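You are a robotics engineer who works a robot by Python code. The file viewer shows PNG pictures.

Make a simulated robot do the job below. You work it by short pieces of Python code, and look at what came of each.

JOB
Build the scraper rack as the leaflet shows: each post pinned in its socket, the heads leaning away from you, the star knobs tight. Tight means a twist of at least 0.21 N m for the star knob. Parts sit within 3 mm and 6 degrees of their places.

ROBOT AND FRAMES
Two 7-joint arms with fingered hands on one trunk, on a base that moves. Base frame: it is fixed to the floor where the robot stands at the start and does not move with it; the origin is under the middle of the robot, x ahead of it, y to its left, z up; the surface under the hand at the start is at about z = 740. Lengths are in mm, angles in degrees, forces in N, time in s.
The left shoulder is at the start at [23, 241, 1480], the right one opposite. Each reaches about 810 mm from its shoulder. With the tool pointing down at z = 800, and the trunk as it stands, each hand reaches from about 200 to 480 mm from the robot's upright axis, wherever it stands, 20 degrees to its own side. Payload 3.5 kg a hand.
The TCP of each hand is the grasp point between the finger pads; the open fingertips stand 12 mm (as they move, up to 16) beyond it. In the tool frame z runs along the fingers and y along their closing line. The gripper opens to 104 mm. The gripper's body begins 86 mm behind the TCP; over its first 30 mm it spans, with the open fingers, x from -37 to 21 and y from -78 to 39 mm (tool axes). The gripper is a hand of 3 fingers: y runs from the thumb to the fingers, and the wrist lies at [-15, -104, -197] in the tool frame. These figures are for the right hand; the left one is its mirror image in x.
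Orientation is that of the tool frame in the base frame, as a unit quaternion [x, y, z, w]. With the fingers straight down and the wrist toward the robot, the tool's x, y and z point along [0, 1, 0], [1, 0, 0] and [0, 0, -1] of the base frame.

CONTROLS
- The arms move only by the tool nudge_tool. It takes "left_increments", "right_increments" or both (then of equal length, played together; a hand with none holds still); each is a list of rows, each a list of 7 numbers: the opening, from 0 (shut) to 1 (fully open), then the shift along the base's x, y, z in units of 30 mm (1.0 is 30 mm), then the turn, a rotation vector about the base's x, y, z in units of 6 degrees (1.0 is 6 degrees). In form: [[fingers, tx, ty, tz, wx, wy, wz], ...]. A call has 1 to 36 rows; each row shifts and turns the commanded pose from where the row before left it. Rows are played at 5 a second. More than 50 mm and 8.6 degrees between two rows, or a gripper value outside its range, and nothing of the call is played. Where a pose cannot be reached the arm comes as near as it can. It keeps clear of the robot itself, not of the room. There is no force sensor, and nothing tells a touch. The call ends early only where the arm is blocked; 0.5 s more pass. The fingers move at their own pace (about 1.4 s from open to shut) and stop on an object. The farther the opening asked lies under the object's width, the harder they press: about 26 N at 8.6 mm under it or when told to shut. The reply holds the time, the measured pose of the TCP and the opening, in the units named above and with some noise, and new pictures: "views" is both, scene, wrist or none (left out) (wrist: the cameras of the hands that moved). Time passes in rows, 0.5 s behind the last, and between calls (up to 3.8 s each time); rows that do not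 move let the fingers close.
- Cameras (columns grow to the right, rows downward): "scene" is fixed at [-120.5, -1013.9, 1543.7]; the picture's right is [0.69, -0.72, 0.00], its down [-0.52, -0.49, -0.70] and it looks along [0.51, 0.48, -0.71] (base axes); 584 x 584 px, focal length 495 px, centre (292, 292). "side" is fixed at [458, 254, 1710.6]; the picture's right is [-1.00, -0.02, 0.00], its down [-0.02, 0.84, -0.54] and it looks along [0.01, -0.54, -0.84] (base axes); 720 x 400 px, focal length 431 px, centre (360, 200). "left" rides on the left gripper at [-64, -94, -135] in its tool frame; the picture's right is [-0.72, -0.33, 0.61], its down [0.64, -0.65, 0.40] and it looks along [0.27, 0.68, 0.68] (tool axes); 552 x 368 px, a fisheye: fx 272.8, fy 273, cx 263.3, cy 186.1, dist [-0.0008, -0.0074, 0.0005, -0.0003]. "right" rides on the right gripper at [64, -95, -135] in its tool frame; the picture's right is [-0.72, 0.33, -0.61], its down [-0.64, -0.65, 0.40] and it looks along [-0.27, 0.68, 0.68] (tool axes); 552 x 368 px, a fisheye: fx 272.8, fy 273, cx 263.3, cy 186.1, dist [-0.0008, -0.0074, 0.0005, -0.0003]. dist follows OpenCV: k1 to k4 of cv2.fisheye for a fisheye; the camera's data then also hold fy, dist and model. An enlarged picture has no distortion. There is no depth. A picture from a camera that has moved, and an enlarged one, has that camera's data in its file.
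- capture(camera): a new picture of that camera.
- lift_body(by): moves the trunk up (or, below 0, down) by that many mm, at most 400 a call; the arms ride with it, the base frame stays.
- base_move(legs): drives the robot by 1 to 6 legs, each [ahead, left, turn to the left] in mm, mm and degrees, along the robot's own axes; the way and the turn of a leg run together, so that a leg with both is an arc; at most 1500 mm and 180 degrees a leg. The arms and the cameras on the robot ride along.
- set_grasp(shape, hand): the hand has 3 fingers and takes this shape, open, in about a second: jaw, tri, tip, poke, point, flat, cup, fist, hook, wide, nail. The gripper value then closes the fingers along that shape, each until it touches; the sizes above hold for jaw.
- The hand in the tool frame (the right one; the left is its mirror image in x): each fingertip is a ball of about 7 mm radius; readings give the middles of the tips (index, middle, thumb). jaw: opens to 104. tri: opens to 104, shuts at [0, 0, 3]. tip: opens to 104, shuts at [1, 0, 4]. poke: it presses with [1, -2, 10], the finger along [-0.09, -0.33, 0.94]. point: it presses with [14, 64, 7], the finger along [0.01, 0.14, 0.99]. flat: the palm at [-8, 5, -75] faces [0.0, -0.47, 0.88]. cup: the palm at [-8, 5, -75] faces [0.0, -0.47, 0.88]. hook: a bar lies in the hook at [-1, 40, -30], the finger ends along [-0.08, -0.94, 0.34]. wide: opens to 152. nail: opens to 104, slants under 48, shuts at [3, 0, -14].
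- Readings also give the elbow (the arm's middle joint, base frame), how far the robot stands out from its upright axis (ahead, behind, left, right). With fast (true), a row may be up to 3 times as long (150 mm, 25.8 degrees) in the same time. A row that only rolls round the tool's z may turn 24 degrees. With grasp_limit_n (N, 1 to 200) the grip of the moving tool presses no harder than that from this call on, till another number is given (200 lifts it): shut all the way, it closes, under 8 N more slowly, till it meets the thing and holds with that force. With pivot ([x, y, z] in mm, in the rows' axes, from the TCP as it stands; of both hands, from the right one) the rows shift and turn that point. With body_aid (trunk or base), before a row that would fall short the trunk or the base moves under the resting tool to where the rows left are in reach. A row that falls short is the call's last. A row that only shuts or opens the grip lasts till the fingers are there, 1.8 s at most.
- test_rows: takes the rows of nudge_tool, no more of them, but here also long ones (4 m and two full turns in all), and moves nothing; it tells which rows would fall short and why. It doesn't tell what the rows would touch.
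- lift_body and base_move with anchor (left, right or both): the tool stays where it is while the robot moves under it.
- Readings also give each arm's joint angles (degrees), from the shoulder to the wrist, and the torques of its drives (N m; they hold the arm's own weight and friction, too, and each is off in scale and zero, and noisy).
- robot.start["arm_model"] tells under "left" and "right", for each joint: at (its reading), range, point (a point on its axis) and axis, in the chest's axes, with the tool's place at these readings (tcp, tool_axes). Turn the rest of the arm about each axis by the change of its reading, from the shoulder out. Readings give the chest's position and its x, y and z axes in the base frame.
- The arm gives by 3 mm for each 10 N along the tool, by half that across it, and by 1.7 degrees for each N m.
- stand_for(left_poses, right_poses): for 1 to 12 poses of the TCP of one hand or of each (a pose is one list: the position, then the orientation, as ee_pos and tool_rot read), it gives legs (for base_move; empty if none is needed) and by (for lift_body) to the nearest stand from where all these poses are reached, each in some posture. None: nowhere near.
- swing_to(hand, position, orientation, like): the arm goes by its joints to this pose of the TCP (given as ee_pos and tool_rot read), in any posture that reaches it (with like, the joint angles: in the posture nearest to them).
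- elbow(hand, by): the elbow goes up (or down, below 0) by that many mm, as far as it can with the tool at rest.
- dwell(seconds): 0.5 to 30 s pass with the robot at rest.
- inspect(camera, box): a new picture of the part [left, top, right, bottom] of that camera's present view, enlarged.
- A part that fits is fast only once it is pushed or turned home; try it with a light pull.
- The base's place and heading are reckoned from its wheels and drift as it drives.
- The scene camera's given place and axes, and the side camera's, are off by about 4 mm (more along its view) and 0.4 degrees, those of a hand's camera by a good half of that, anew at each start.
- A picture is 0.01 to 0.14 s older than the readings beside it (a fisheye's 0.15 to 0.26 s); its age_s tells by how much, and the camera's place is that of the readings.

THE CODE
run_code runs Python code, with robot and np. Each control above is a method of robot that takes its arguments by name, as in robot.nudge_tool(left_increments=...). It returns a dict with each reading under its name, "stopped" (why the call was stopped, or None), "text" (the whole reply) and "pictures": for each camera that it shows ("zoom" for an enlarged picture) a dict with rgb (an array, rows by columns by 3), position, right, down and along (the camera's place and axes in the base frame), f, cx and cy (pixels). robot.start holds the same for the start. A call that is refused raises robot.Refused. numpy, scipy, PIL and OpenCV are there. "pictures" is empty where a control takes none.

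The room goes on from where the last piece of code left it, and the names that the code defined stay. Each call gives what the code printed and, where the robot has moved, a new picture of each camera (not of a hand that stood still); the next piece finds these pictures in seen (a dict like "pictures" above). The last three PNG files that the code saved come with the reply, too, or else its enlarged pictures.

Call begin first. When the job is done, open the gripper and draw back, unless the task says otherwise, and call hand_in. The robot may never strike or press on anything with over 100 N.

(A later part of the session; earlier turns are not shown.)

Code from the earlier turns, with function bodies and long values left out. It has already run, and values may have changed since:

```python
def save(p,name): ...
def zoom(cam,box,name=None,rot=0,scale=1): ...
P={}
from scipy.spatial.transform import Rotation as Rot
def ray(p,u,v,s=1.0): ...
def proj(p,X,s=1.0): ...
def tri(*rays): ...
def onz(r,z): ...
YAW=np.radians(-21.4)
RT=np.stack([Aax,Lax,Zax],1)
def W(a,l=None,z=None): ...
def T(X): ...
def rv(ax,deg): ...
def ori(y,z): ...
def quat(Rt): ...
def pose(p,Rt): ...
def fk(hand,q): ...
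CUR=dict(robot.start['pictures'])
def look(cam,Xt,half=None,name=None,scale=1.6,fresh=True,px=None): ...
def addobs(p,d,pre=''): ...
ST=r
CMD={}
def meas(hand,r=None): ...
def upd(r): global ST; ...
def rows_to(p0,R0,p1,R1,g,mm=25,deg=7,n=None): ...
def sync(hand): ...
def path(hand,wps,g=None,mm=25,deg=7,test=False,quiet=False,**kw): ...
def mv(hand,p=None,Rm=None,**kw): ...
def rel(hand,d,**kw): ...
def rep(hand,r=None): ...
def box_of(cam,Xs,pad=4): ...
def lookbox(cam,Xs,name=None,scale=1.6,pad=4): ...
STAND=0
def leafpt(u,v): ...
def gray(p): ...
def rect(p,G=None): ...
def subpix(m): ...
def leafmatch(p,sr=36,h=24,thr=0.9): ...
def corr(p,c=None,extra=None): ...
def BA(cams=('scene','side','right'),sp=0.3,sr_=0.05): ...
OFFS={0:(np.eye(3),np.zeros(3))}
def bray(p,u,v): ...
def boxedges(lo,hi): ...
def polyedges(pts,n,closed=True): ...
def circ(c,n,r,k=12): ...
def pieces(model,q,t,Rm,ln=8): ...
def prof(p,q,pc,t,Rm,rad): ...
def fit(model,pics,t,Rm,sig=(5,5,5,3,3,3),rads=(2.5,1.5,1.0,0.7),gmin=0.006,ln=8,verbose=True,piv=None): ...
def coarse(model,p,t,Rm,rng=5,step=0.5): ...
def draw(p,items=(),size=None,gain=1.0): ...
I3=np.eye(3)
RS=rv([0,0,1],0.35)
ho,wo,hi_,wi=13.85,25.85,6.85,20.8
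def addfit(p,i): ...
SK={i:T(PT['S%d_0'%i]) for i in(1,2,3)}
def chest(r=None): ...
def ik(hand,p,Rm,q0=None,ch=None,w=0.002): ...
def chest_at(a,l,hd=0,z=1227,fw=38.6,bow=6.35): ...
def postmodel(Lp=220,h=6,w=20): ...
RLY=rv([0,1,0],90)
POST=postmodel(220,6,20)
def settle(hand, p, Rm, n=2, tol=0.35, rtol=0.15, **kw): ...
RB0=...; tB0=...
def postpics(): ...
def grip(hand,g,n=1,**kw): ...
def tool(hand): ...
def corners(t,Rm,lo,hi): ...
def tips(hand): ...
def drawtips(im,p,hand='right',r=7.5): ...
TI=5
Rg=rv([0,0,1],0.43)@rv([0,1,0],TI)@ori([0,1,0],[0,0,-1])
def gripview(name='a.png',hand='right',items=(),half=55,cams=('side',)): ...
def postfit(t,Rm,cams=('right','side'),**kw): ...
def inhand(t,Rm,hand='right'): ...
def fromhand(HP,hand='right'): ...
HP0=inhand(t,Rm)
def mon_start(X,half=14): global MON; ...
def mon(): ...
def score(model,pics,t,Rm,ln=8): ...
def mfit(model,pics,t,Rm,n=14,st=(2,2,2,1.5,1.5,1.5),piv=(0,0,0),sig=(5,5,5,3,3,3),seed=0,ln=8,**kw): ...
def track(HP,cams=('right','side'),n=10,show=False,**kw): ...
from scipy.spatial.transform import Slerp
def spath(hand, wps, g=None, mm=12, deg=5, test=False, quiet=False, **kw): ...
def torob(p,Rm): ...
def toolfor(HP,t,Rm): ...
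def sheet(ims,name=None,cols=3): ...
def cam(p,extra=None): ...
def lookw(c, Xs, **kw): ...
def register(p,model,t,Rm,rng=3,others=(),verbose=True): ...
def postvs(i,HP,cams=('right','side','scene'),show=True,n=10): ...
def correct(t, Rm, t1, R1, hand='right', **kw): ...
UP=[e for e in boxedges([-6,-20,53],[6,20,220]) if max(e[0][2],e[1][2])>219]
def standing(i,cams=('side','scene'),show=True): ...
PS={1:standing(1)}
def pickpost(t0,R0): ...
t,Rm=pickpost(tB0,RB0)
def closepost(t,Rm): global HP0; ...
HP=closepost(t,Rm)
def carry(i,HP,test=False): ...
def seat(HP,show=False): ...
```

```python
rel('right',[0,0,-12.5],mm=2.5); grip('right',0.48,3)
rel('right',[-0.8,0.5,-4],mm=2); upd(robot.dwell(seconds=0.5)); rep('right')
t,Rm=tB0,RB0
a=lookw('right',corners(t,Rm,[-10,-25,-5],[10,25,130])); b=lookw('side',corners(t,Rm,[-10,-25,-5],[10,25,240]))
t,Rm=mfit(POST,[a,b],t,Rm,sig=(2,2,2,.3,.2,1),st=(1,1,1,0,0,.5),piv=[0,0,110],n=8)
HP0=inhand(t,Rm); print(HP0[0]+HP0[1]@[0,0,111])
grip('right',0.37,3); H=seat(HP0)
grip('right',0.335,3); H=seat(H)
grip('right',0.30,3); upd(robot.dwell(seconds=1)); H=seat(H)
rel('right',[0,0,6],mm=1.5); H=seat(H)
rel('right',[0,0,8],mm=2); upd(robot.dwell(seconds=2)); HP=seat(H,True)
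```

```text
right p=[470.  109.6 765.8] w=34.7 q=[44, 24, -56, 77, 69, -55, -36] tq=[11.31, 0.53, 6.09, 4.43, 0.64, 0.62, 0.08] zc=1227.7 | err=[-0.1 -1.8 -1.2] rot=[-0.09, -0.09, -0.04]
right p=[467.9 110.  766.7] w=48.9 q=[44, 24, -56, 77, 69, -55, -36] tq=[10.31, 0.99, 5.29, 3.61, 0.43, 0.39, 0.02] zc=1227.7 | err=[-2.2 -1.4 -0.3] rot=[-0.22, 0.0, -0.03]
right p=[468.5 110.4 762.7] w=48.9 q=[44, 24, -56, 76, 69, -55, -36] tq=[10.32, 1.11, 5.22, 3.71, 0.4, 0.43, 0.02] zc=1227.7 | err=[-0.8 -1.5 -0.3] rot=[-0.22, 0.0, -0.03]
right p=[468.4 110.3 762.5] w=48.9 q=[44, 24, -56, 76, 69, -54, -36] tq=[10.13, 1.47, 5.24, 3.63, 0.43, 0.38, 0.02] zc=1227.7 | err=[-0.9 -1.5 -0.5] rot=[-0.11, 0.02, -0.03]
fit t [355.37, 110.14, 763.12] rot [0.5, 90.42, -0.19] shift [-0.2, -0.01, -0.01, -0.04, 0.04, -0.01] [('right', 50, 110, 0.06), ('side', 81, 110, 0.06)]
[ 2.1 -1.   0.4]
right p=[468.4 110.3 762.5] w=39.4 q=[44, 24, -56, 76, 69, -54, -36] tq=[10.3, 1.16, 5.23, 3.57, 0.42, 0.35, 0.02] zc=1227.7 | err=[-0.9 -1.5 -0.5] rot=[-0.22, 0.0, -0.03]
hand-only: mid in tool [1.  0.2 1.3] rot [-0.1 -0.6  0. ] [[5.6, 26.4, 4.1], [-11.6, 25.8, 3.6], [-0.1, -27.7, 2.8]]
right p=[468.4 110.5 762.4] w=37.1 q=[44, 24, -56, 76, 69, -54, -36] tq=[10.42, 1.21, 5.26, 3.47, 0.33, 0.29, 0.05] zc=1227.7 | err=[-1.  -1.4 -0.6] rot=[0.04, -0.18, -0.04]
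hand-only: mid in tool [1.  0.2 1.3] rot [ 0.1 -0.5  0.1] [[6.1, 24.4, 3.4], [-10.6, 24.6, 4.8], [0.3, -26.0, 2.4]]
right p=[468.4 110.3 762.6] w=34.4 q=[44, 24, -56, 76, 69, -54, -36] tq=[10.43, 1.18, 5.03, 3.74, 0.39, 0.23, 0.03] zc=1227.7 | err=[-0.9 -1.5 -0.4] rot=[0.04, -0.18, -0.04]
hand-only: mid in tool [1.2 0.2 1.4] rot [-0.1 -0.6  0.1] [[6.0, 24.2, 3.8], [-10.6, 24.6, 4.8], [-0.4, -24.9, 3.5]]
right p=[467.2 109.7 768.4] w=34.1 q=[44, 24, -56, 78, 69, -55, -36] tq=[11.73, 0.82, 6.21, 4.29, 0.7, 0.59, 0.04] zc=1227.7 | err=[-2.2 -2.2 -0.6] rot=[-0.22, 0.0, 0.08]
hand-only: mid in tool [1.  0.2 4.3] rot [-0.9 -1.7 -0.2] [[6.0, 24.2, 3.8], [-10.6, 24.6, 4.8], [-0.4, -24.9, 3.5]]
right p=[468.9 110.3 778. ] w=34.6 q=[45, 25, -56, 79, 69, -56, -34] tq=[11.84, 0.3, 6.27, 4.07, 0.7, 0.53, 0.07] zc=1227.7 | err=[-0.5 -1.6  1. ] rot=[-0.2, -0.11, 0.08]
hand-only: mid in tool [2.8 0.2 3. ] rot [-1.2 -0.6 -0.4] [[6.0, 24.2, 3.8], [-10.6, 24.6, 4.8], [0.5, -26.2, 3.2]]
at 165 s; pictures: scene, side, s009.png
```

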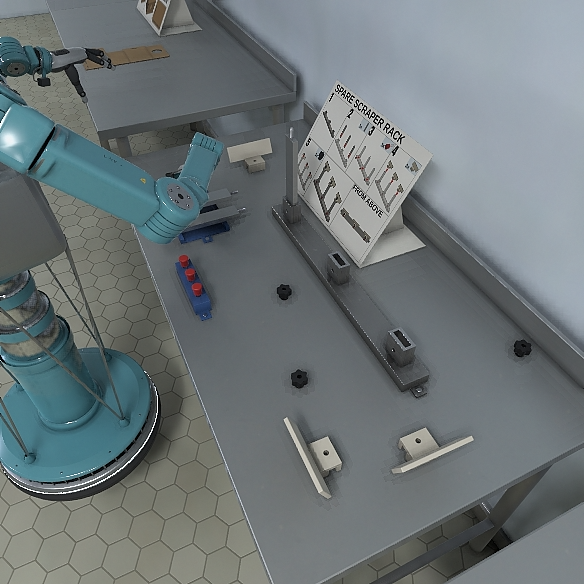

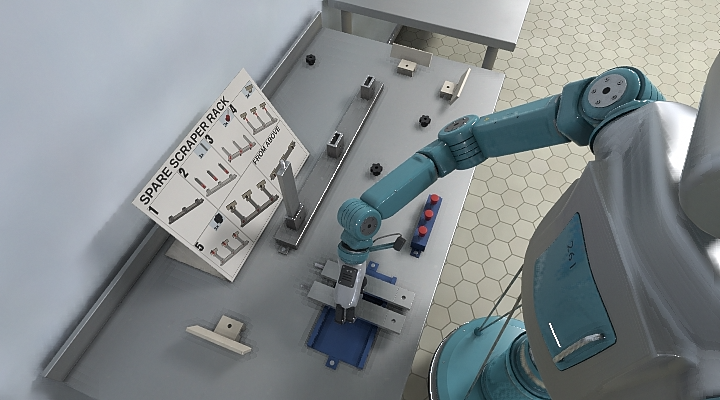

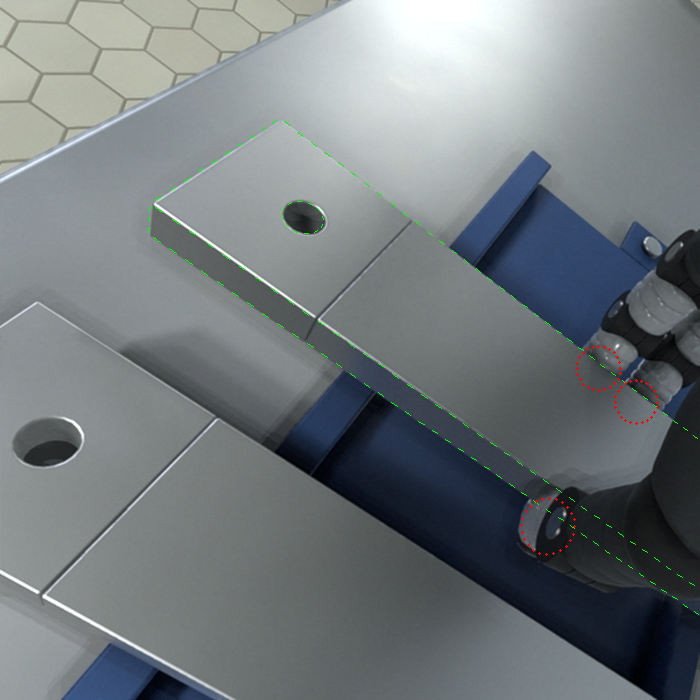

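```python
wps=carry(2,HP); print([w[0] for w in wps])
if carry(2,HP,True):
    spath('right',wps[:4]); upd(robot.dwell(seconds=0.5)); HP,ps=track(HP,cams=('right','side','scene'),st=(3,3,3,3,3,2),n=20)
    t,Rm=fromhand(HP); correct(t,Rm,SK[2]+[0,0,12],RS); upd(robot.dwell(seconds=1))
    HP,t,Rm=postvs(2,HP)
```

```text
[array([471.4, 106.9, 829. ]), array([510. ,  41.9, 905. ]), [580, np.float64(-78.12135095088169), np.float64(954.906387180471)], [610, np.float64(-287.132174795522), np.float64(954.906387180471)], array([ 689.8, -287.1,  954.9])]
23 every row is in reach
right p=[ 609.  -290.5  956.2] w=35.3 q=[-34, 97, -18, 103, -94, -54, 88] tq=[5.88, 10.04, 6.18, 0.06, -0.01, -1.42, -0.14] zc=1228.0 | err=[-1.  -3.4  1.3] rot=[0.27, -0.15, -0.22]
t=176.2 w 35.3 mid in tool [3.6 0.3 3. ] rot in tool [ 0.3 -1.9 -0.6] ends [ 614.4 -290.5  841.3] [ 608.8 -289.9 1061.3] score [ 70.7 107.2  98.4]
right p=[ 690.  -286.3  941.2] w=34.9 q=[5, 74, -28, 84, -136, -29, 120] tq=[6.38, 13.21, 8.28, 1.46, 0.36, -1.3, -0.09] zc=1228.0 | err=[-1.  -2.2 -0.3] rot=[-0.05, -0.24, -0.43]
reg right [-0.3 -0.6  0. ]; reg side [0.2 0.  0.2]; reg scene [-0.1 -0.2  0.1]; 
foot-socket [-2.61, 1.71, 11.86] tilt [0.55, 1.33, -0.44] mid in tool [ 2.4 -0.2  2.7] score [ 39.2  44.9  38.6  80.7 109.8 102.6]
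at 179 s; pictures: scene, right, side, s010.png
```

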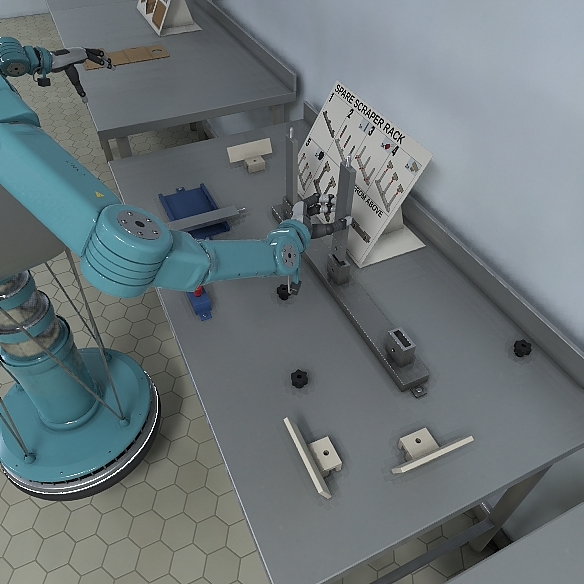

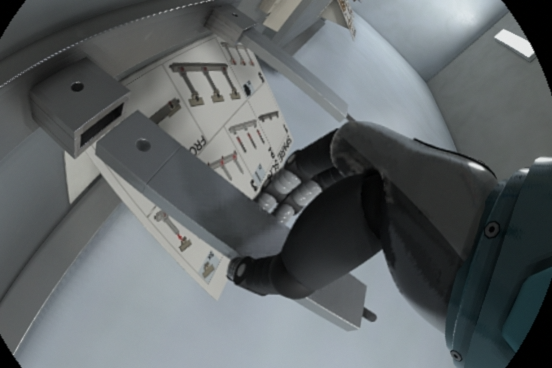

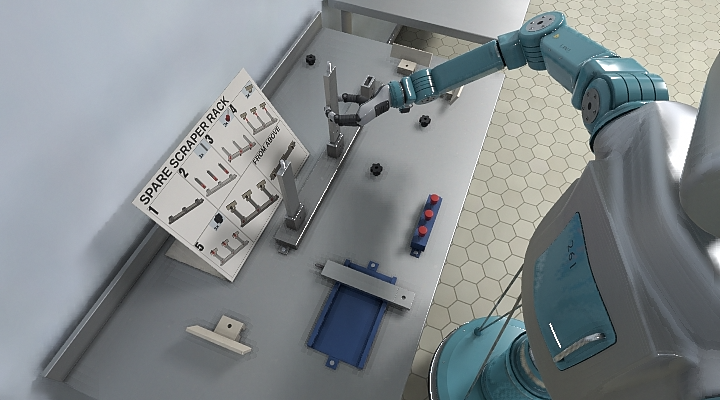

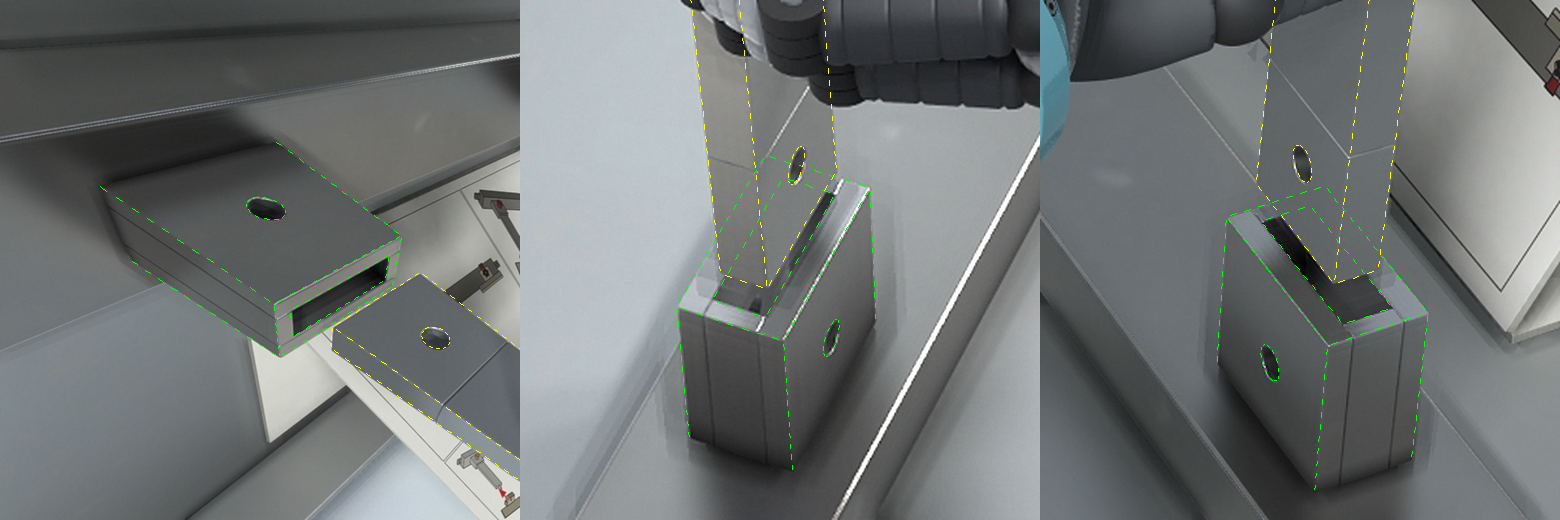

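```python
print(spath('right',[(CMD['right'][0]+[0,0,-64],None),(CMD['right'][0]+[-70,0,-50],None)],test=True))
def align(i,HP,t,Rm,n=5):
    for k in range(n):
        correct(t,Rm,SK[i]+[0,0,6 if k==0 else 3.2],RS,mm=4,quiet=True); upd(robot.dwell(seconds=1)); HP,t,Rm=postvs(i,HP,show=False)
        e=t-SK[i]
        if k>0 and abs(e[0])<0.5 and abs(e[1])<0.5: break
    return HP,t,Rm
HP,t,Rm=align(2,HP,t,Rm); rep('right')
```

```text
4 every row is in reach
True
reg right [-0.4 -0.  -0. ]; reg side [0.3 0.1 0.2]; reg scene [-0.1 -0.2  0.1]; 
foot-socket [-0.8, -0.1, 6.0] tilt [-0.11, 0.29, -0.58] mid in tool [1.3 1.4 3.9] score [ 39.7  44.2  39.   80.4 110.6 106.1]
reg right [-1.6  0.4  0.3]; reg side [0.2 0.  0.3]; reg scene [-0.1 -0.2  0.1]; 
foot-socket [0.54, 0.54, 3.21] tilt [0.28, -0.15, 0.23] mid in tool [3.4 0.4 2.9] score [ 42.4  42.3  40.4  82.6 110.4 105.8]
reg right [-1.2 -0.1 -0.5]; reg side [0.3 0.1 0.2]; reg scene [-0.1 -0.1  0.2]; 
foot-socket [0.44, -0.02, 3.52] tilt [0.0, -0.38, 0.36] mid in tool [2.  0.8 2.7] score [ 40.7  42.2  39.3  82.2 110.4 105.3]
right p=[ 689.7 -287.9  932.6] w=35.1 q=[6, 72, -30, 81, -139, -31, 121] tq=[6.57, 13.53, 8.16, 1.36, 0.36, -1.3, -0.1] zc=1228.0 | err=[-1.3 -3.1 -0.2] rot=[-0.03, 0.0, -0.53]
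at 185 s; pictures: scene, right, side, 438_zoom.png, 439_zoom.png, 440_zoom.png
```

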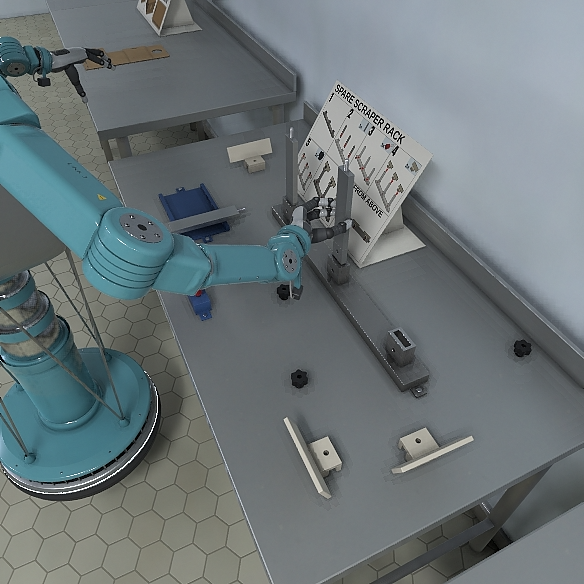

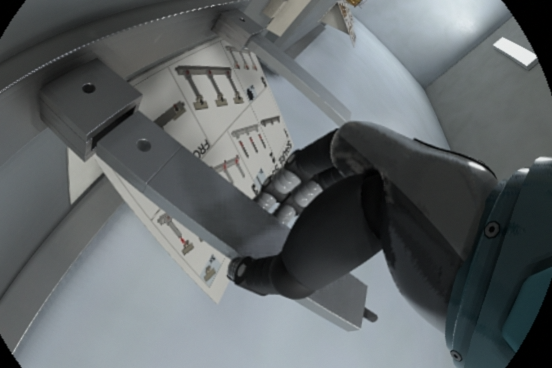

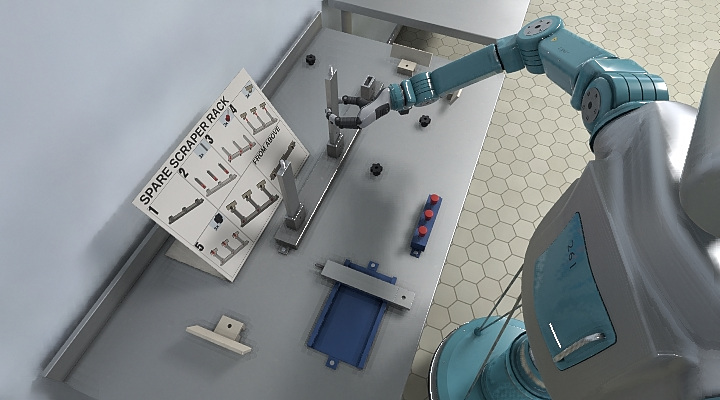

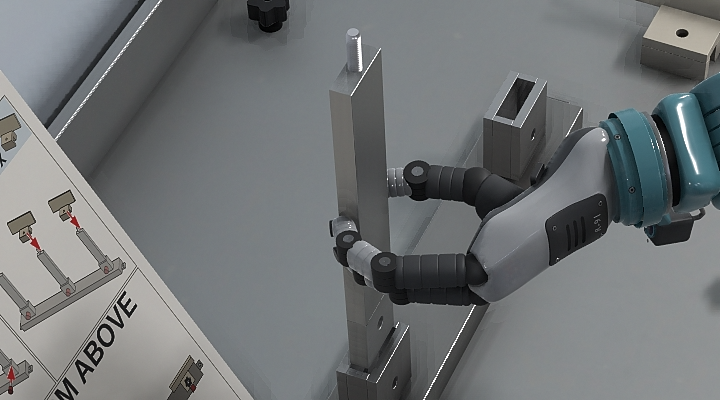

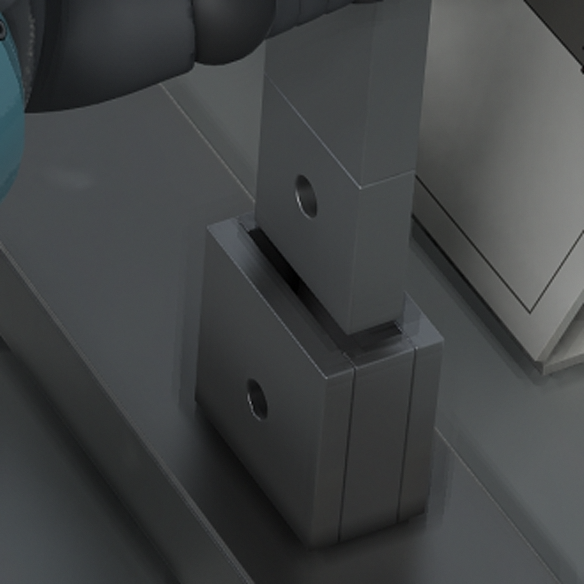

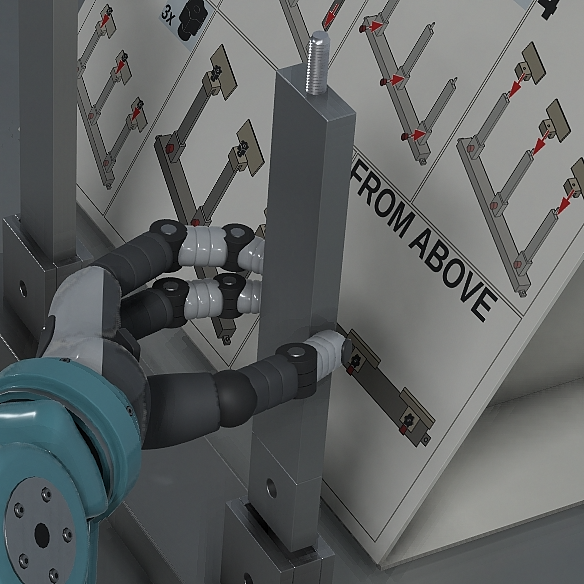

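```python
def insertpost(i,HP,t):
    spath('right',[(CMD['right'][0]+[0,0,-(t-SK[i])[2]-5.5],None)],mm=2); upd(robot.dwell(seconds=0.5)); H,t,Rm=postvs(i,HP,show=False)
    d=(t-SK[i])[2]
    if d>-3: print('NOT ENTERED'); postvs(i,HP); return False
    spath('right',[(CMD['right'][0]+[0,0,-20],None)],mm=4)
    spath('right',[(CMD['right'][0]+[0,0,-(49.7+d-20)-1.5],None)],mm=4); upd(robot.dwell(seconds=0.5)); H,t,Rm=postvs(i,H)
    return (t-SK[i])[2]<-48
ok=insertpost(2,HP,t); print(ok)
```

```text
right p=[ 689.9 -287.3  924. ] w=35.1 q=[8, 71, -32, 79, -140, -32, 121] tq=[6.85, 13.06, 7.99, 1.4, 0.39, -1.33, -0.1] zc=1228.0 | err=[-1.1 -2.5  0.2] rot=[-0.03, 0.0, -0.53]
reg right [-2.2 -0.2  0.8]; reg side [ 0.2 -0.   0.2]; reg scene [-0.1 -0.1  0.1]; 
foot-socket [0.5, -0.22, -6.58] tilt [-0.03, -0.27, 0.44] mid in tool [3.7 0.1 2.8] score [20.6 22.4 19.4 60.9 88.2 83.9]
right p=[ 689.7 -286.7  903.2] w=35.2 q=[10, 68, -34, 75, -143, -34, 122] tq=[6.84, 12.9, 7.5, 1.09, 0.34, -1.28, -0.1] zc=1228.0 | err=[-1.3 -1.9 -0.6] rot=[0.07, -0.06, -0.44]
right p=[ 690.  -288.5  878.7] w=35.4 q=[13, 64, -38, 70, -146, -36, 123] tq=[5.86, 13.06, 7.02, 1.73, 0.48, -0.96, -0.09] zc=1228.0 | err=[-1.  -3.8 -0.5] rot=[0.07, -0.06, -0.44]
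reg right [-1.8 -0.8  0.6]; reg side [0.3 0.1 0.5]; reg scene [-0.2 -0.2 -0. ]; 
foot-socket [0.5, -0.48, -50.73] tilt [-0.47, -0.47, -0.08] mid in tool [2.2 2.1 2.5] score [ 8.  12.8  6.4 43.4 70.6 69.1]
True
at 192 s; pictures: scene, right, side, s011.png
```

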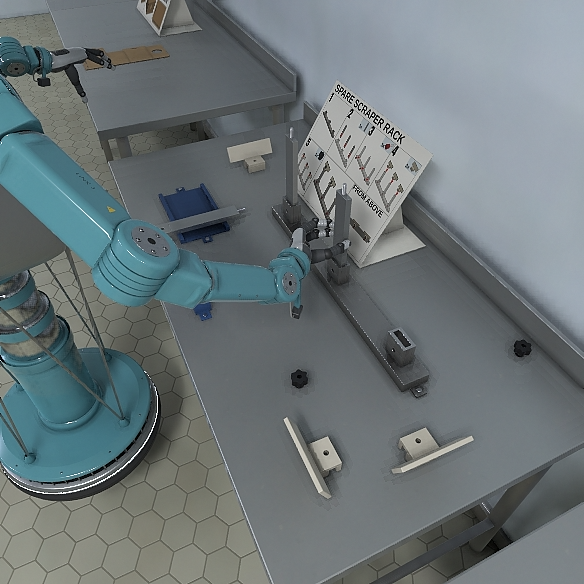

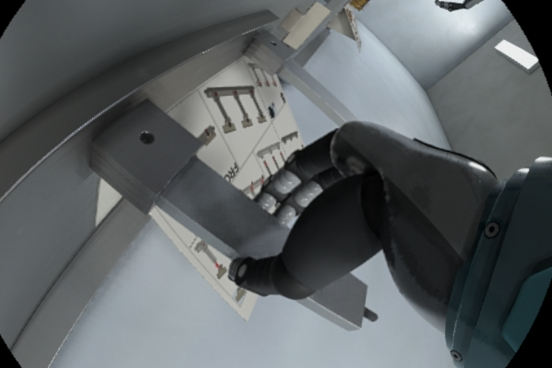

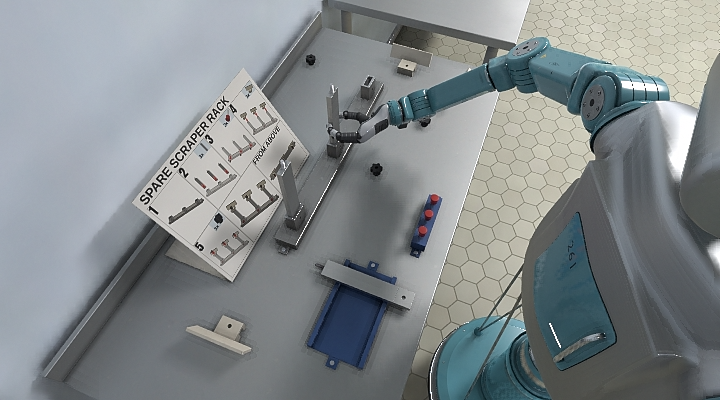

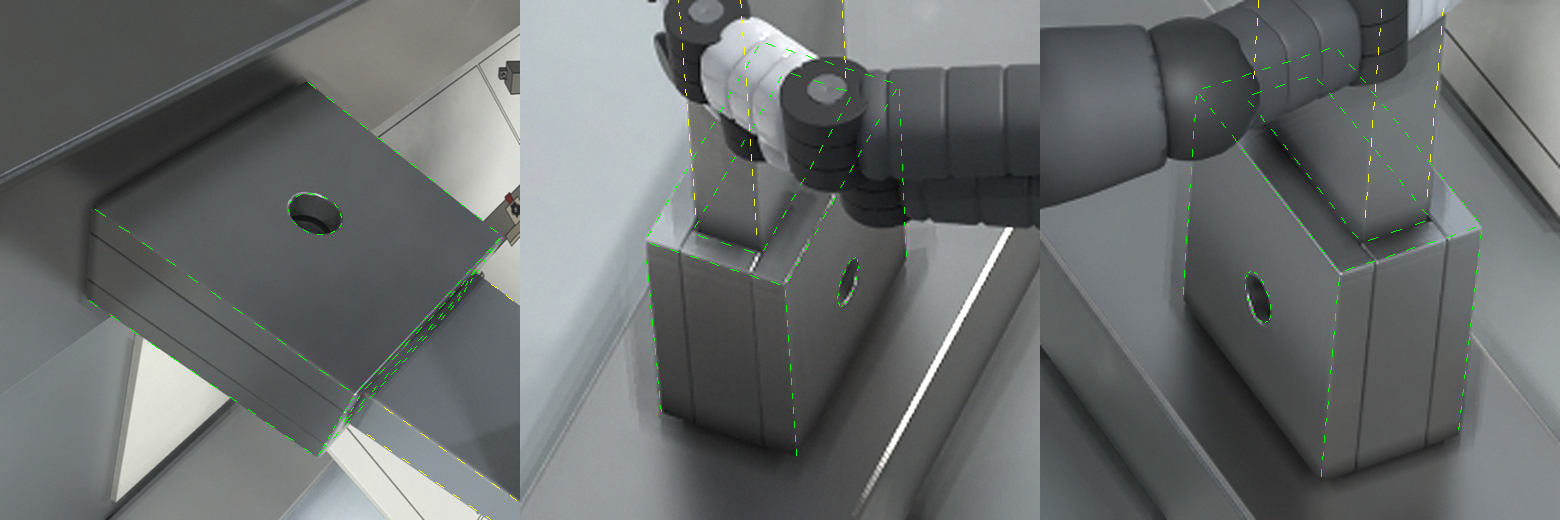

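```python
grip('right',0.55,3)
spath('right',[(CMD['right'][0]+[-80,0,25],None)],mm=15)
PS[2]=standing(2,show=False)
R0=CMD['right'][1]
wps=[([580,-90,930],R0),([540,0,900],rv([0,1,0],-45)@Rg),([468,44,830],Rg)]
if spath('right',wps,test=True):
    spath('right',wps[:2],mm=20,deg=7)
    tA,RA=mfit(POST,[P['pp_side'],P['pp_scene']],[355.8,43.5,762.2],rv([0,0,1],.43)@RLY,sig=(3,3,.2,.3,.2,2),st=(1,2,0,0,0,1),piv=[0,0,110],n=10)
    t,Rm=pickpost(tA,RA)
    rel('right',[-0.5,0,-2.7],mm=2); upd(robot.dwell(seconds=0.5))
    _=gripview(items=[(POST,t,Rm)])
```

```text
right p=[ 689.7 -288.7  878.5] w=56.3 q=[13, 64, -38, 70, -146, -36, 123] tq=[5.4, 12.08, 5.98, 1.14, 0.35, -0.72, 0.02] zc=1228.0 | err=[-1.3 -4.  -0.7] rot=[-0.03, 0.0, -0.53]
right p=[ 609.  -287.1  905. ] w=56.3 q=[-19, 76, -20, 93, -120, -40, 99] tq=[3.46, 11.07, 5.55, 0.71, 0.07, -0.88, 0.06] zc=1228.0 | err=[-1.9 -2.3  0.8] rot=[-0.01, -0.08, -0.51]
post 2 foot-socket [0.13, -0.01, -50.46] tilt [0.08, 0.01, -0.53] top [ 692.6 -287.3  985.4]
17 every row is in reach
right p=[537.4  -3.8 900.2] w=56.3 q=[41, 55, -58, 121, 26, -47, -13] tq=[7.26, 5.46, 6.61, 3.03, -0.21, 0.62, 0.07] zc=1227.5 | err=[-2.6 -3.8  0.2] rot=[-0.19, 0.05, -0.17]
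fit t [353.29, 45.36, 762.51] rot [0.37, 90.18, 0.35] shift [0.01, 0.01, 0.02, 0.06, -0.02, 0.01] [('side', 96, 110, 0.05), ('scene', 63, 117, 0.09)]
right p=[466.1  42.8 830.7] w=49.6 q=[50, 42, -62, 96, 78, -55, -28] tq=[9.58, 3.61, 6.34, 3.05, 0.31, 0.52, 0.05] zc=1227.5 | err=[-0.2 -2.5  0.7] rot=[-0.1, -0.01, 0.09]
fit t [353.12, 45.9, 763.75] rot [0.4, 90.34, 0.32] shift [0.07, 0.06, 0.18, 0.1, 0.04, -0.02] [('right', 44, 110, 0.07), ('side', 80, 110, 0.06)]
[466.6  45.8 763.1] -0.047263167519815553
settled [466.5  45.8 780. ] off [-0.2 -0.1  0. ] [-0.02, -0.1, -0.59] cmd-off [ 2.   2.7 -0.7]
right p=[466.8  44.4 766.6] w=49.6 q=[46, 38, -65, 86, 77, -48, -35] tq=[9.14, 3.16, 5.64, 2.65, 0.46, 0.39, 0.04] zc=1227.9 | err=[-1.7 -4.1  1.3] rot=[-0.22, -0.34, -0.25]
[[460.7  76.3 763.3]
 [477.8  75.7 761.5]
 [465.7  11.8 763.6]]
right p=[467.   46.1 762.1] w=49.6 q=[46, 37, -65, 85, 78, -48, -35] tq=[9.18, 2.58, 6.06, 2.85, 0.48, 0.43, -0.02] zc=1227.9 | err=[-1.  -2.4 -0.5] rot=[-0.25, -0.23, -0.36]
at 210 s; pictures: scene, right, side, s012.png
```

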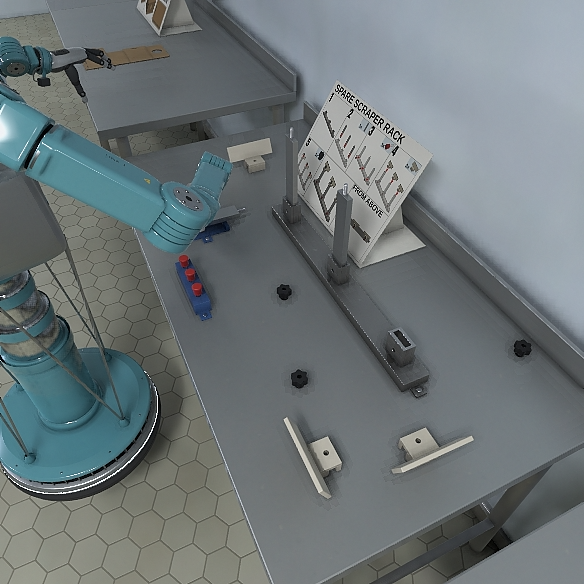

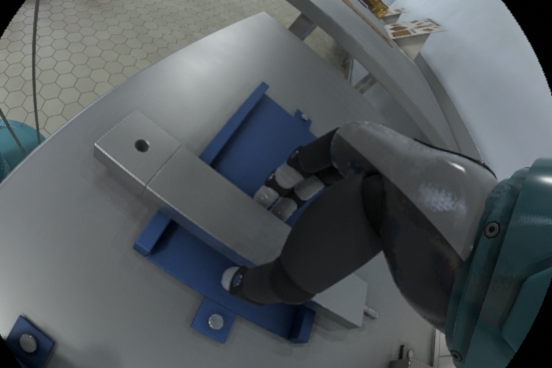

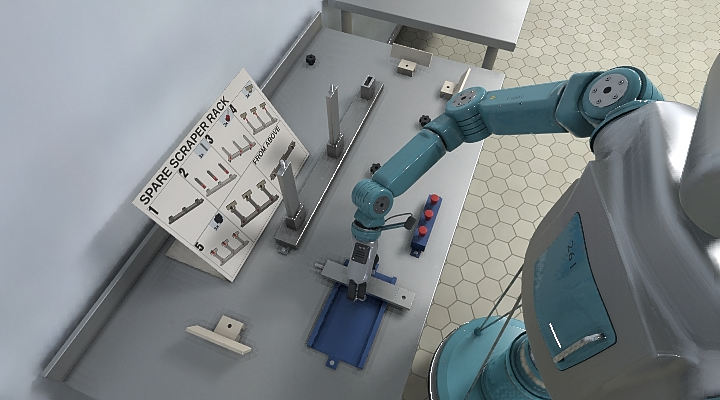

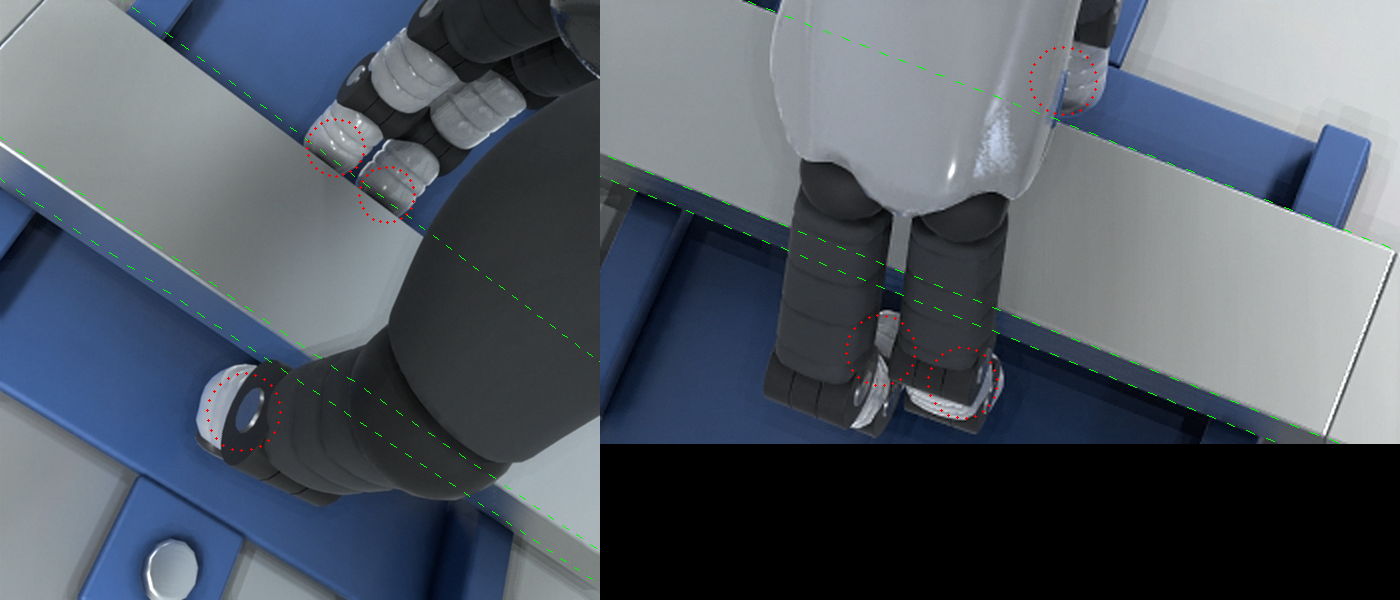

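```python
HP0=inhand(t,Rm)
grip('right',0.37,3); grip('right',0.335,3); grip('right',0.30,3); upd(robot.dwell(seconds=1)); H=seat(HP0)
rel('right',[0,0,6],mm=1.5); rel('right',[0,0,8],mm=2); upd(robot.dwell(seconds=1)); HP=seat(H)
Rl=RT.T@ori([1,0,0],[0,0,-1])
wl=[(T([300,430,950]),Rl),(T([130,440,820]),Rl)]
if spath('left',wl,test=True): spath('left',wl,mm=20,deg=6,g=0.3)
rep('right'); HP=seat(HP,True); print(ST['stands out'],ST['left_elbow'])
```

```text
right p=[467.   46.4 762.5] w=36.8 q=[46, 37, -65, 85, 78, -48, -35] tq=[9.67, 2.94, 5.62, 2.79, 0.3, 0.23, 0.02] zc=1227.9 | err=[-1.  -2.1 -0.1] rot=[-0.23, -0.34, -0.36]
right p=[466.9  46.  762.1] w=37.2 q=[46, 37, -65, 85, 78, -48, -36] tq=[9.29, 3.19, 6.15, 2.92, 0.49, 0.45, 0.01] zc=1227.9 | err=[-1.1 -2.4 -0.5] rot=[-0.22, -0.34, -0.25]
right p=[466.7  46.4 762.4] w=34.3 q=[46, 37, -65, 85, 78, -48, -36] tq=[9.96, 3.23, 5.71, 2.83, 0.2, 0.27, 0.06] zc=1227.9 | err=[-1.3 -2.1 -0.2] rot=[-0.22, -0.34, -0.25]
hand-only: mid in tool [3.6 0.2 2.6] rot [-0.4 -0.7  0.2] [[6.1, 23.6, 4.9], [-11.1, 24.9, 3.9], [-0.2, -26.4, 2.5]]
right p=[467.8  46.  768.5] w=34.8 q=[46, 38, -65, 86, 77, -48, -34] tq=[10.92, 3.23, 7.04, 3.8, 0.65, 0.56, 0.06] zc=1227.9 | err=[-0.2 -2.5 -0.1] rot=[-0.23, -0.34, -0.36]
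right p=[466.9  45.9 777.7] w=34.6 q=[46, 39, -65, 88, 77, -49, -33] tq=[10.95, 3.15, 7.07, 3.66, 0.6, 0.57, 0.05] zc=1227.9 | err=[-1.1 -2.5  1.1] rot=[-0.22, -0.34, -0.25]
hand-only: mid in tool [3.  0.2 3.3] rot [-0.2 -1.9  0.4] [[6.1, 23.6, 4.9], [-10.1, 24.4, 4.0], [-0.2, -26.4, 2.5]]
12 every row is in reach
left p=[-37.4 457.7 820.1] w=30.6 q=[-56, 5, 50, 130, 69, -53, -42] tq=[-6.59, 2.42, 3.59, 3.91, 0.34, 0.39, 0.13] zc=1227.5 | err=[2.1 0.6 0.1] rot=[0.07, -0.41, 0.16]
right p=[467.   46.  777.4] w=34.4 q=[46, 39, -65, 88, 77, -49, -33] tq=[10.77, 2.86, 7.07, 3.65, 0.59, 0.6, 0.07] zc=1227.5 | err=[-1.  -2.5  0.8] rot=[-0.24, -0.23, -0.25]
hand-only: mid in tool [2.5 0.2 3. ] rot [-0.1 -1.2  0.7] [[4.7, 24.2, 3.8], [-10.9, 25.7, 3.0], [-0.2, -26.4, 2.5]]
[501.0, 267.0, 507.0, 484.0] [-196.0, 291.3, 1066.4]
at 223 s; pictures: scene, right, left, side, s013.png
```

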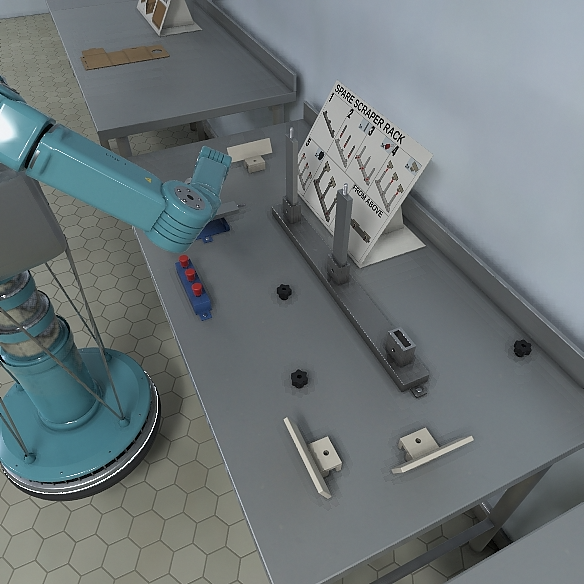

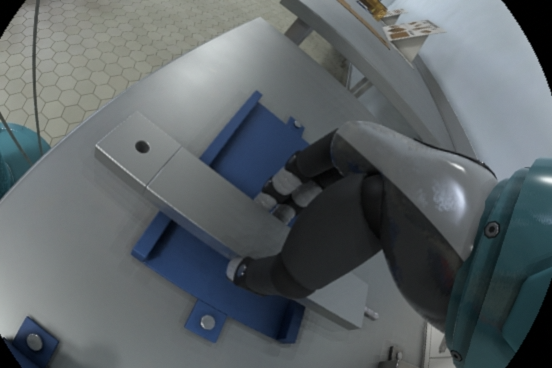

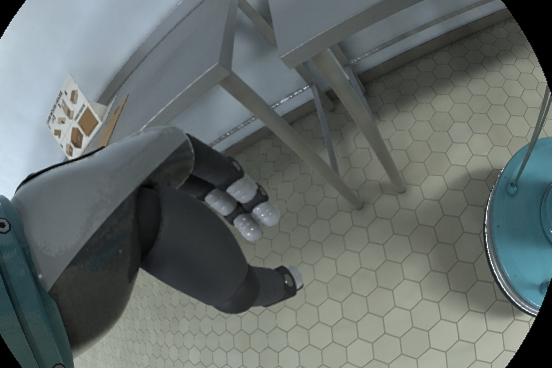

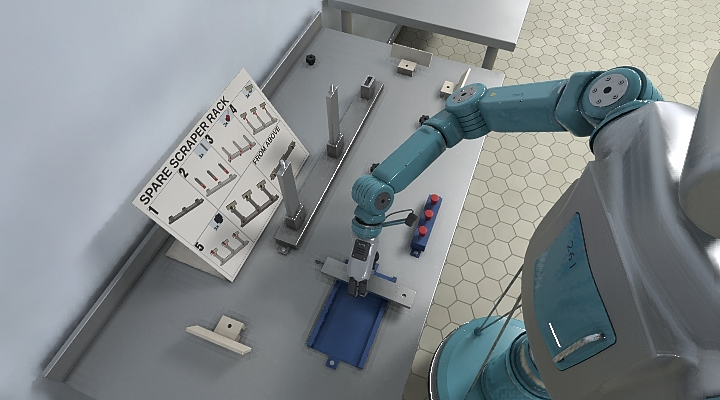

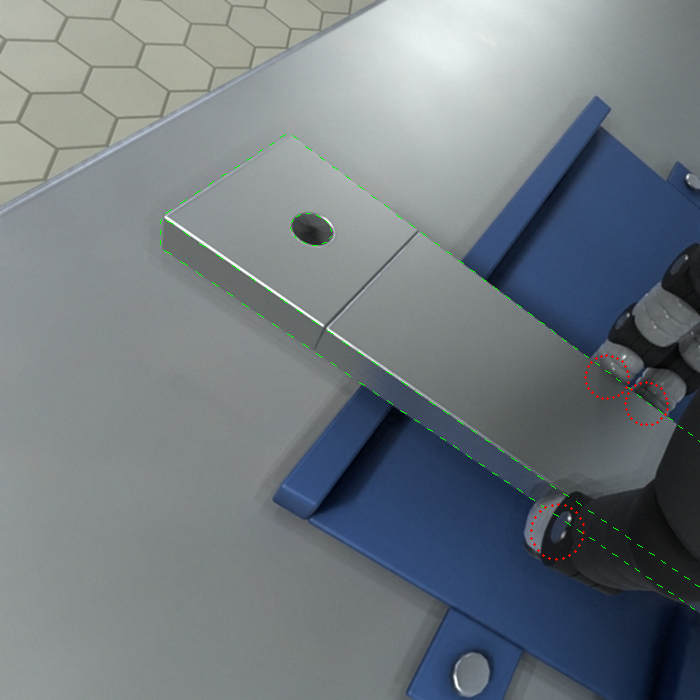

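```python
pI,RI=toolfor(HP,[590,-60,845],RS); p0,R0=CMD['right']
Rh=Slerp([0,1],Rot.from_matrix([R0,RI]))([0.15,0.55]).as_matrix()
wps=[(p0+[2,-5,52],Rh[0]),(np.array([520,0,905]),Rh[1]),(pI,RI)]
assert spath('right',wps,test=True)
spath('right',wps); upd(robot.dwell(seconds=0.5)); HP,ps=track(HP,cams=('right','side','scene'),st=(3,3,3,3,3,2),n=20)
def basepose(r=None):
    x,y,h=(r or ST)['robot x, y, heading']; return T([x,y,0]),h-np.degrees(YAW)
def drive(a,l,hd):
    # to the reckoned bench place (a,l) and bench heading hd; straight leg, then the turn
    global STAND
    b,h=basepose(); d=rv([0,0,1],-h)@(np.array([a,l,0.])-b); legs=[]
    if np.linalg.norm(d)>3: legs.append([float(d[0]),float(d[1]),0.])
    if abs(hd-h)>0.5: legs.append([0.,0.,float(hd-h)])
    r=upd(robot.base_move(legs=legs)); b1,h1=basepose(); Rz=rv([0,0,1],h1-h)
    for hand in('left','right'): CMD[hand]=(b1+Rz@(CMD[hand][0]-b),Rz@CMD[hand][1])
    OFFS[STAND+1]=OFFS[STAND]; STAND+=1
    print('base',b1,round(h1,1),r['stopped'],r['stands out']); rep('right')
drive(20,-330,0)
```

```text
13 every row is in reach
right p=[586.  -63.  959.4] w=34.8 q=[15, 58, -44, 120, -49, -33, 12] tq=[7.26, 7.57, 6.91, 4.41, -0.73, -0.19, -0.08] zc=1228.0 | err=[-1.3 -2.9  0.6] rot=[0.29, -0.17, -0.17]
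t=228.4 w 34.8 mid in tool [ 2.4 -0.1  2.5] rot in tool [0.7 0.2 0.8] ends [585.7 -62.6 845.5] [ 590.8  -63.6 1065.4] score [ 73.9 105.3 104.9]
base [  20.5 -336.8    0. ] -0.5 None [546.0, 267.0, 507.0, 563.0]
right p=[ 540.3 -612.9  958.8] w=34.8 q=[15, 58, -44, 120, -48, -33, 12] tq=[7.13, 6.72, 6.98, 4.41, -0.8, -0.27, -0.1] zc=1226.8 | err=[-2.5 -0.6 -0. ] rot=[0.07, -0.03, -0.11]
at 232 s; pictures: scene, right, left, side, 519_zoom.png, 520_zoom.png, 521_zoom.png
```

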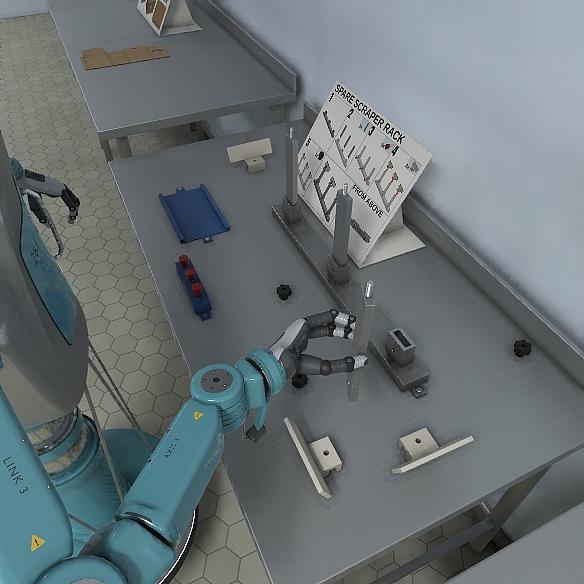

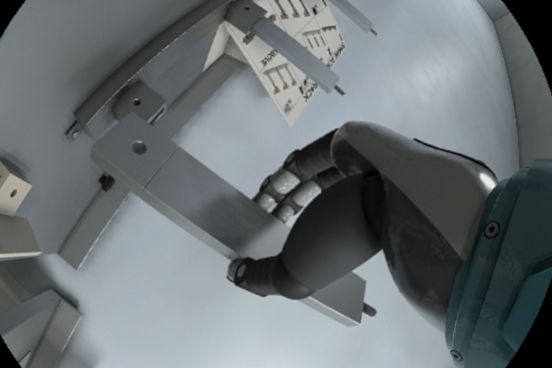

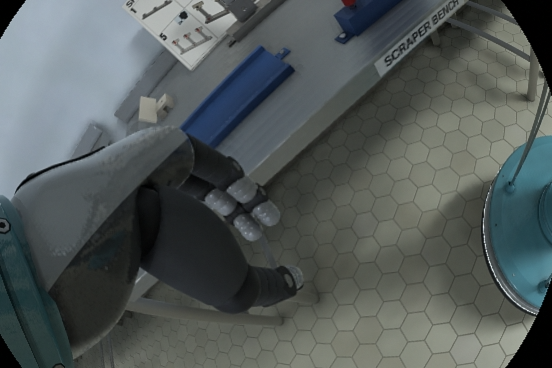

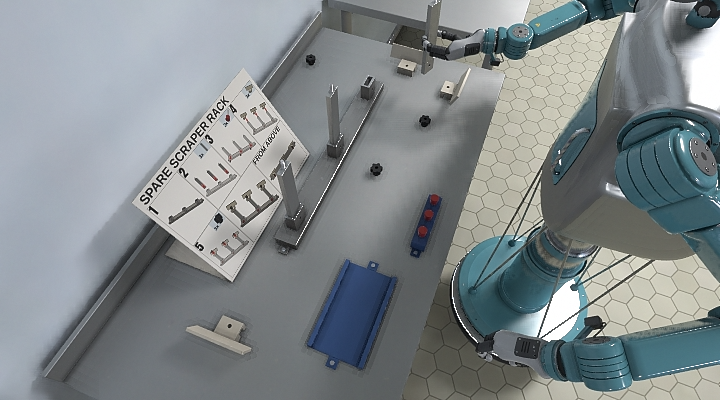

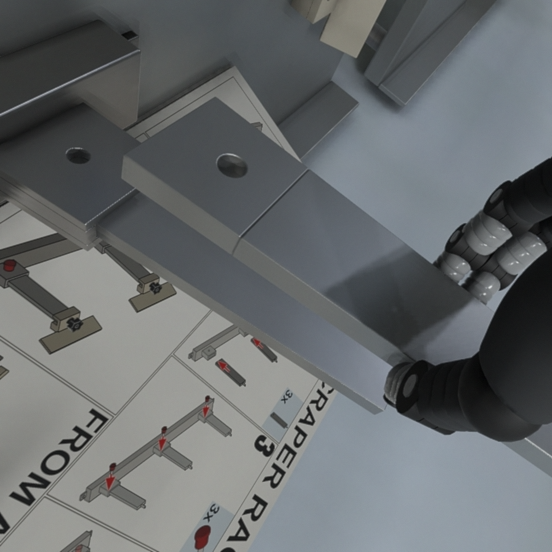

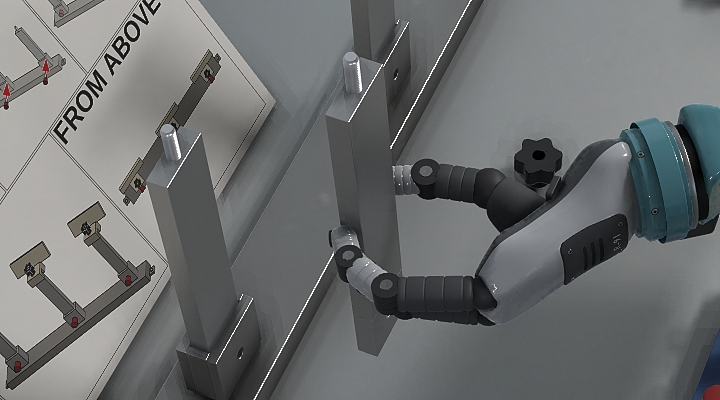

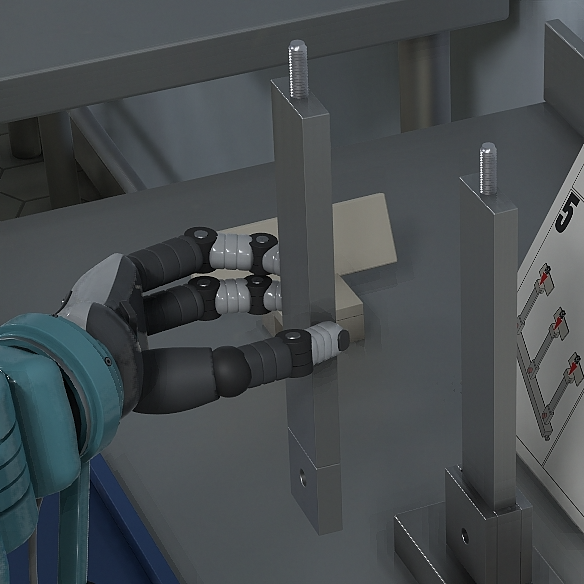

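```python
def moved(model,t,Rm): return [(t+Rm@a,t+Rm@b,[Rm@n for n in ns]) for a,b,ns in model]
SOCKF=[e for e in boxedges([-ho,-wo,-50],[ho,wo,0]) if max(e[0][2],e[1][2])>-1]+circ((-ho,0,-27.5),(-1,0,0),4.7)
def visible(hand,X,m=25):
    uv=proj(CUR[hand],W(torob(X,I3)[0]))[0]; return m<uv[0]<552-m and m<uv[1]<368-m
def reloc(hand='right',rng=10,ids=(1,2,3),show=True,n=16,extra=()):
    CUR[hand]=robot.capture(camera=hand)['pictures'][hand]; ps=[];model=[]
    for i in ids:
        if visible(hand,SK[i]-[0,0,25]):
            ps.append(lookw(hand,corners(SK[i],RS,[-25-rng,-35-rng,-55],[25+rng,35+rng,25]))); model+=moved(SOCKF,SK[i],RS)
            if i in PS: model+=moved(UP,*PS[i])
    ps+=list(extra)
    tp,_=tool(hand); near=min(ids,key=lambda i:np.linalg.norm(SK[i]-tp)); piv=SK[near]
    best=None
    for a in np.arange(-rng,rng+1,2.):
        for b in np.arange(-rng,rng+1,2.):
            s=score(model,ps,np.array([a,b,0]),I3,ln=12).sum()
            if best is None or s>best[0]: best=(s,np.array([a,b,0]))
    t,Rm=mfit(model,ps,best[1],I3,piv=piv,n=n,st=(1.5,1.5,.5,0,0,.4),sig=(5,5,1,.02,.02,1),verbose=False)
    print('seen shift',t+Rm@piv-piv,'yaw',round(float(Rot.from_matrix(Rm).as_rotvec()[2]*180/np.pi),2),score(model,ps,t,Rm))
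    if show: sheet([draw(p,[(model,t,Rm)],size=420,gain=1.5) for p in ps])
    yaw=Rot.from_matrix(Rm).as_rotvec()[2]*180/np.pi; Rz=rv([0,0,1],yaw); t=t+Rm@piv-Rz@piv; t[2]*=0.5
    Ro,to=OFFS[STAND]; OFFS[STAND]=(Rz.T@Ro,Rz.T@(to-t)); return ps
pI,RI=toolfor(HP,SK[3]+[-75,0,25],RS)
assert spath('right',[(pI,RI),(pI+[75,0,0],RI),(pI+[75,0,-76],RI)],test=True)
spath('right',[(pI,RI)]); upd(robot.dwell(seconds=0.5))
_=reloc()
```

```text
7 every row is in reach
right p=[ 615.8 -532.1  953.7] w=35.3 q=[27, 44, -40, 98, -54, 4, 13] tq=[9.88, 5.38, 6.92, 4.69, 0.19, -0.24, -0.05] zc=1226.8 | err=[-1.   0.4  0.1] rot=[0.3, 0.36, -0.19]
seen shift [ 0.7 -7.   0.5] yaw -0.23 [71.5 74.5 42.8]
at 235 s; pictures: scene, right, side, s014.png
```

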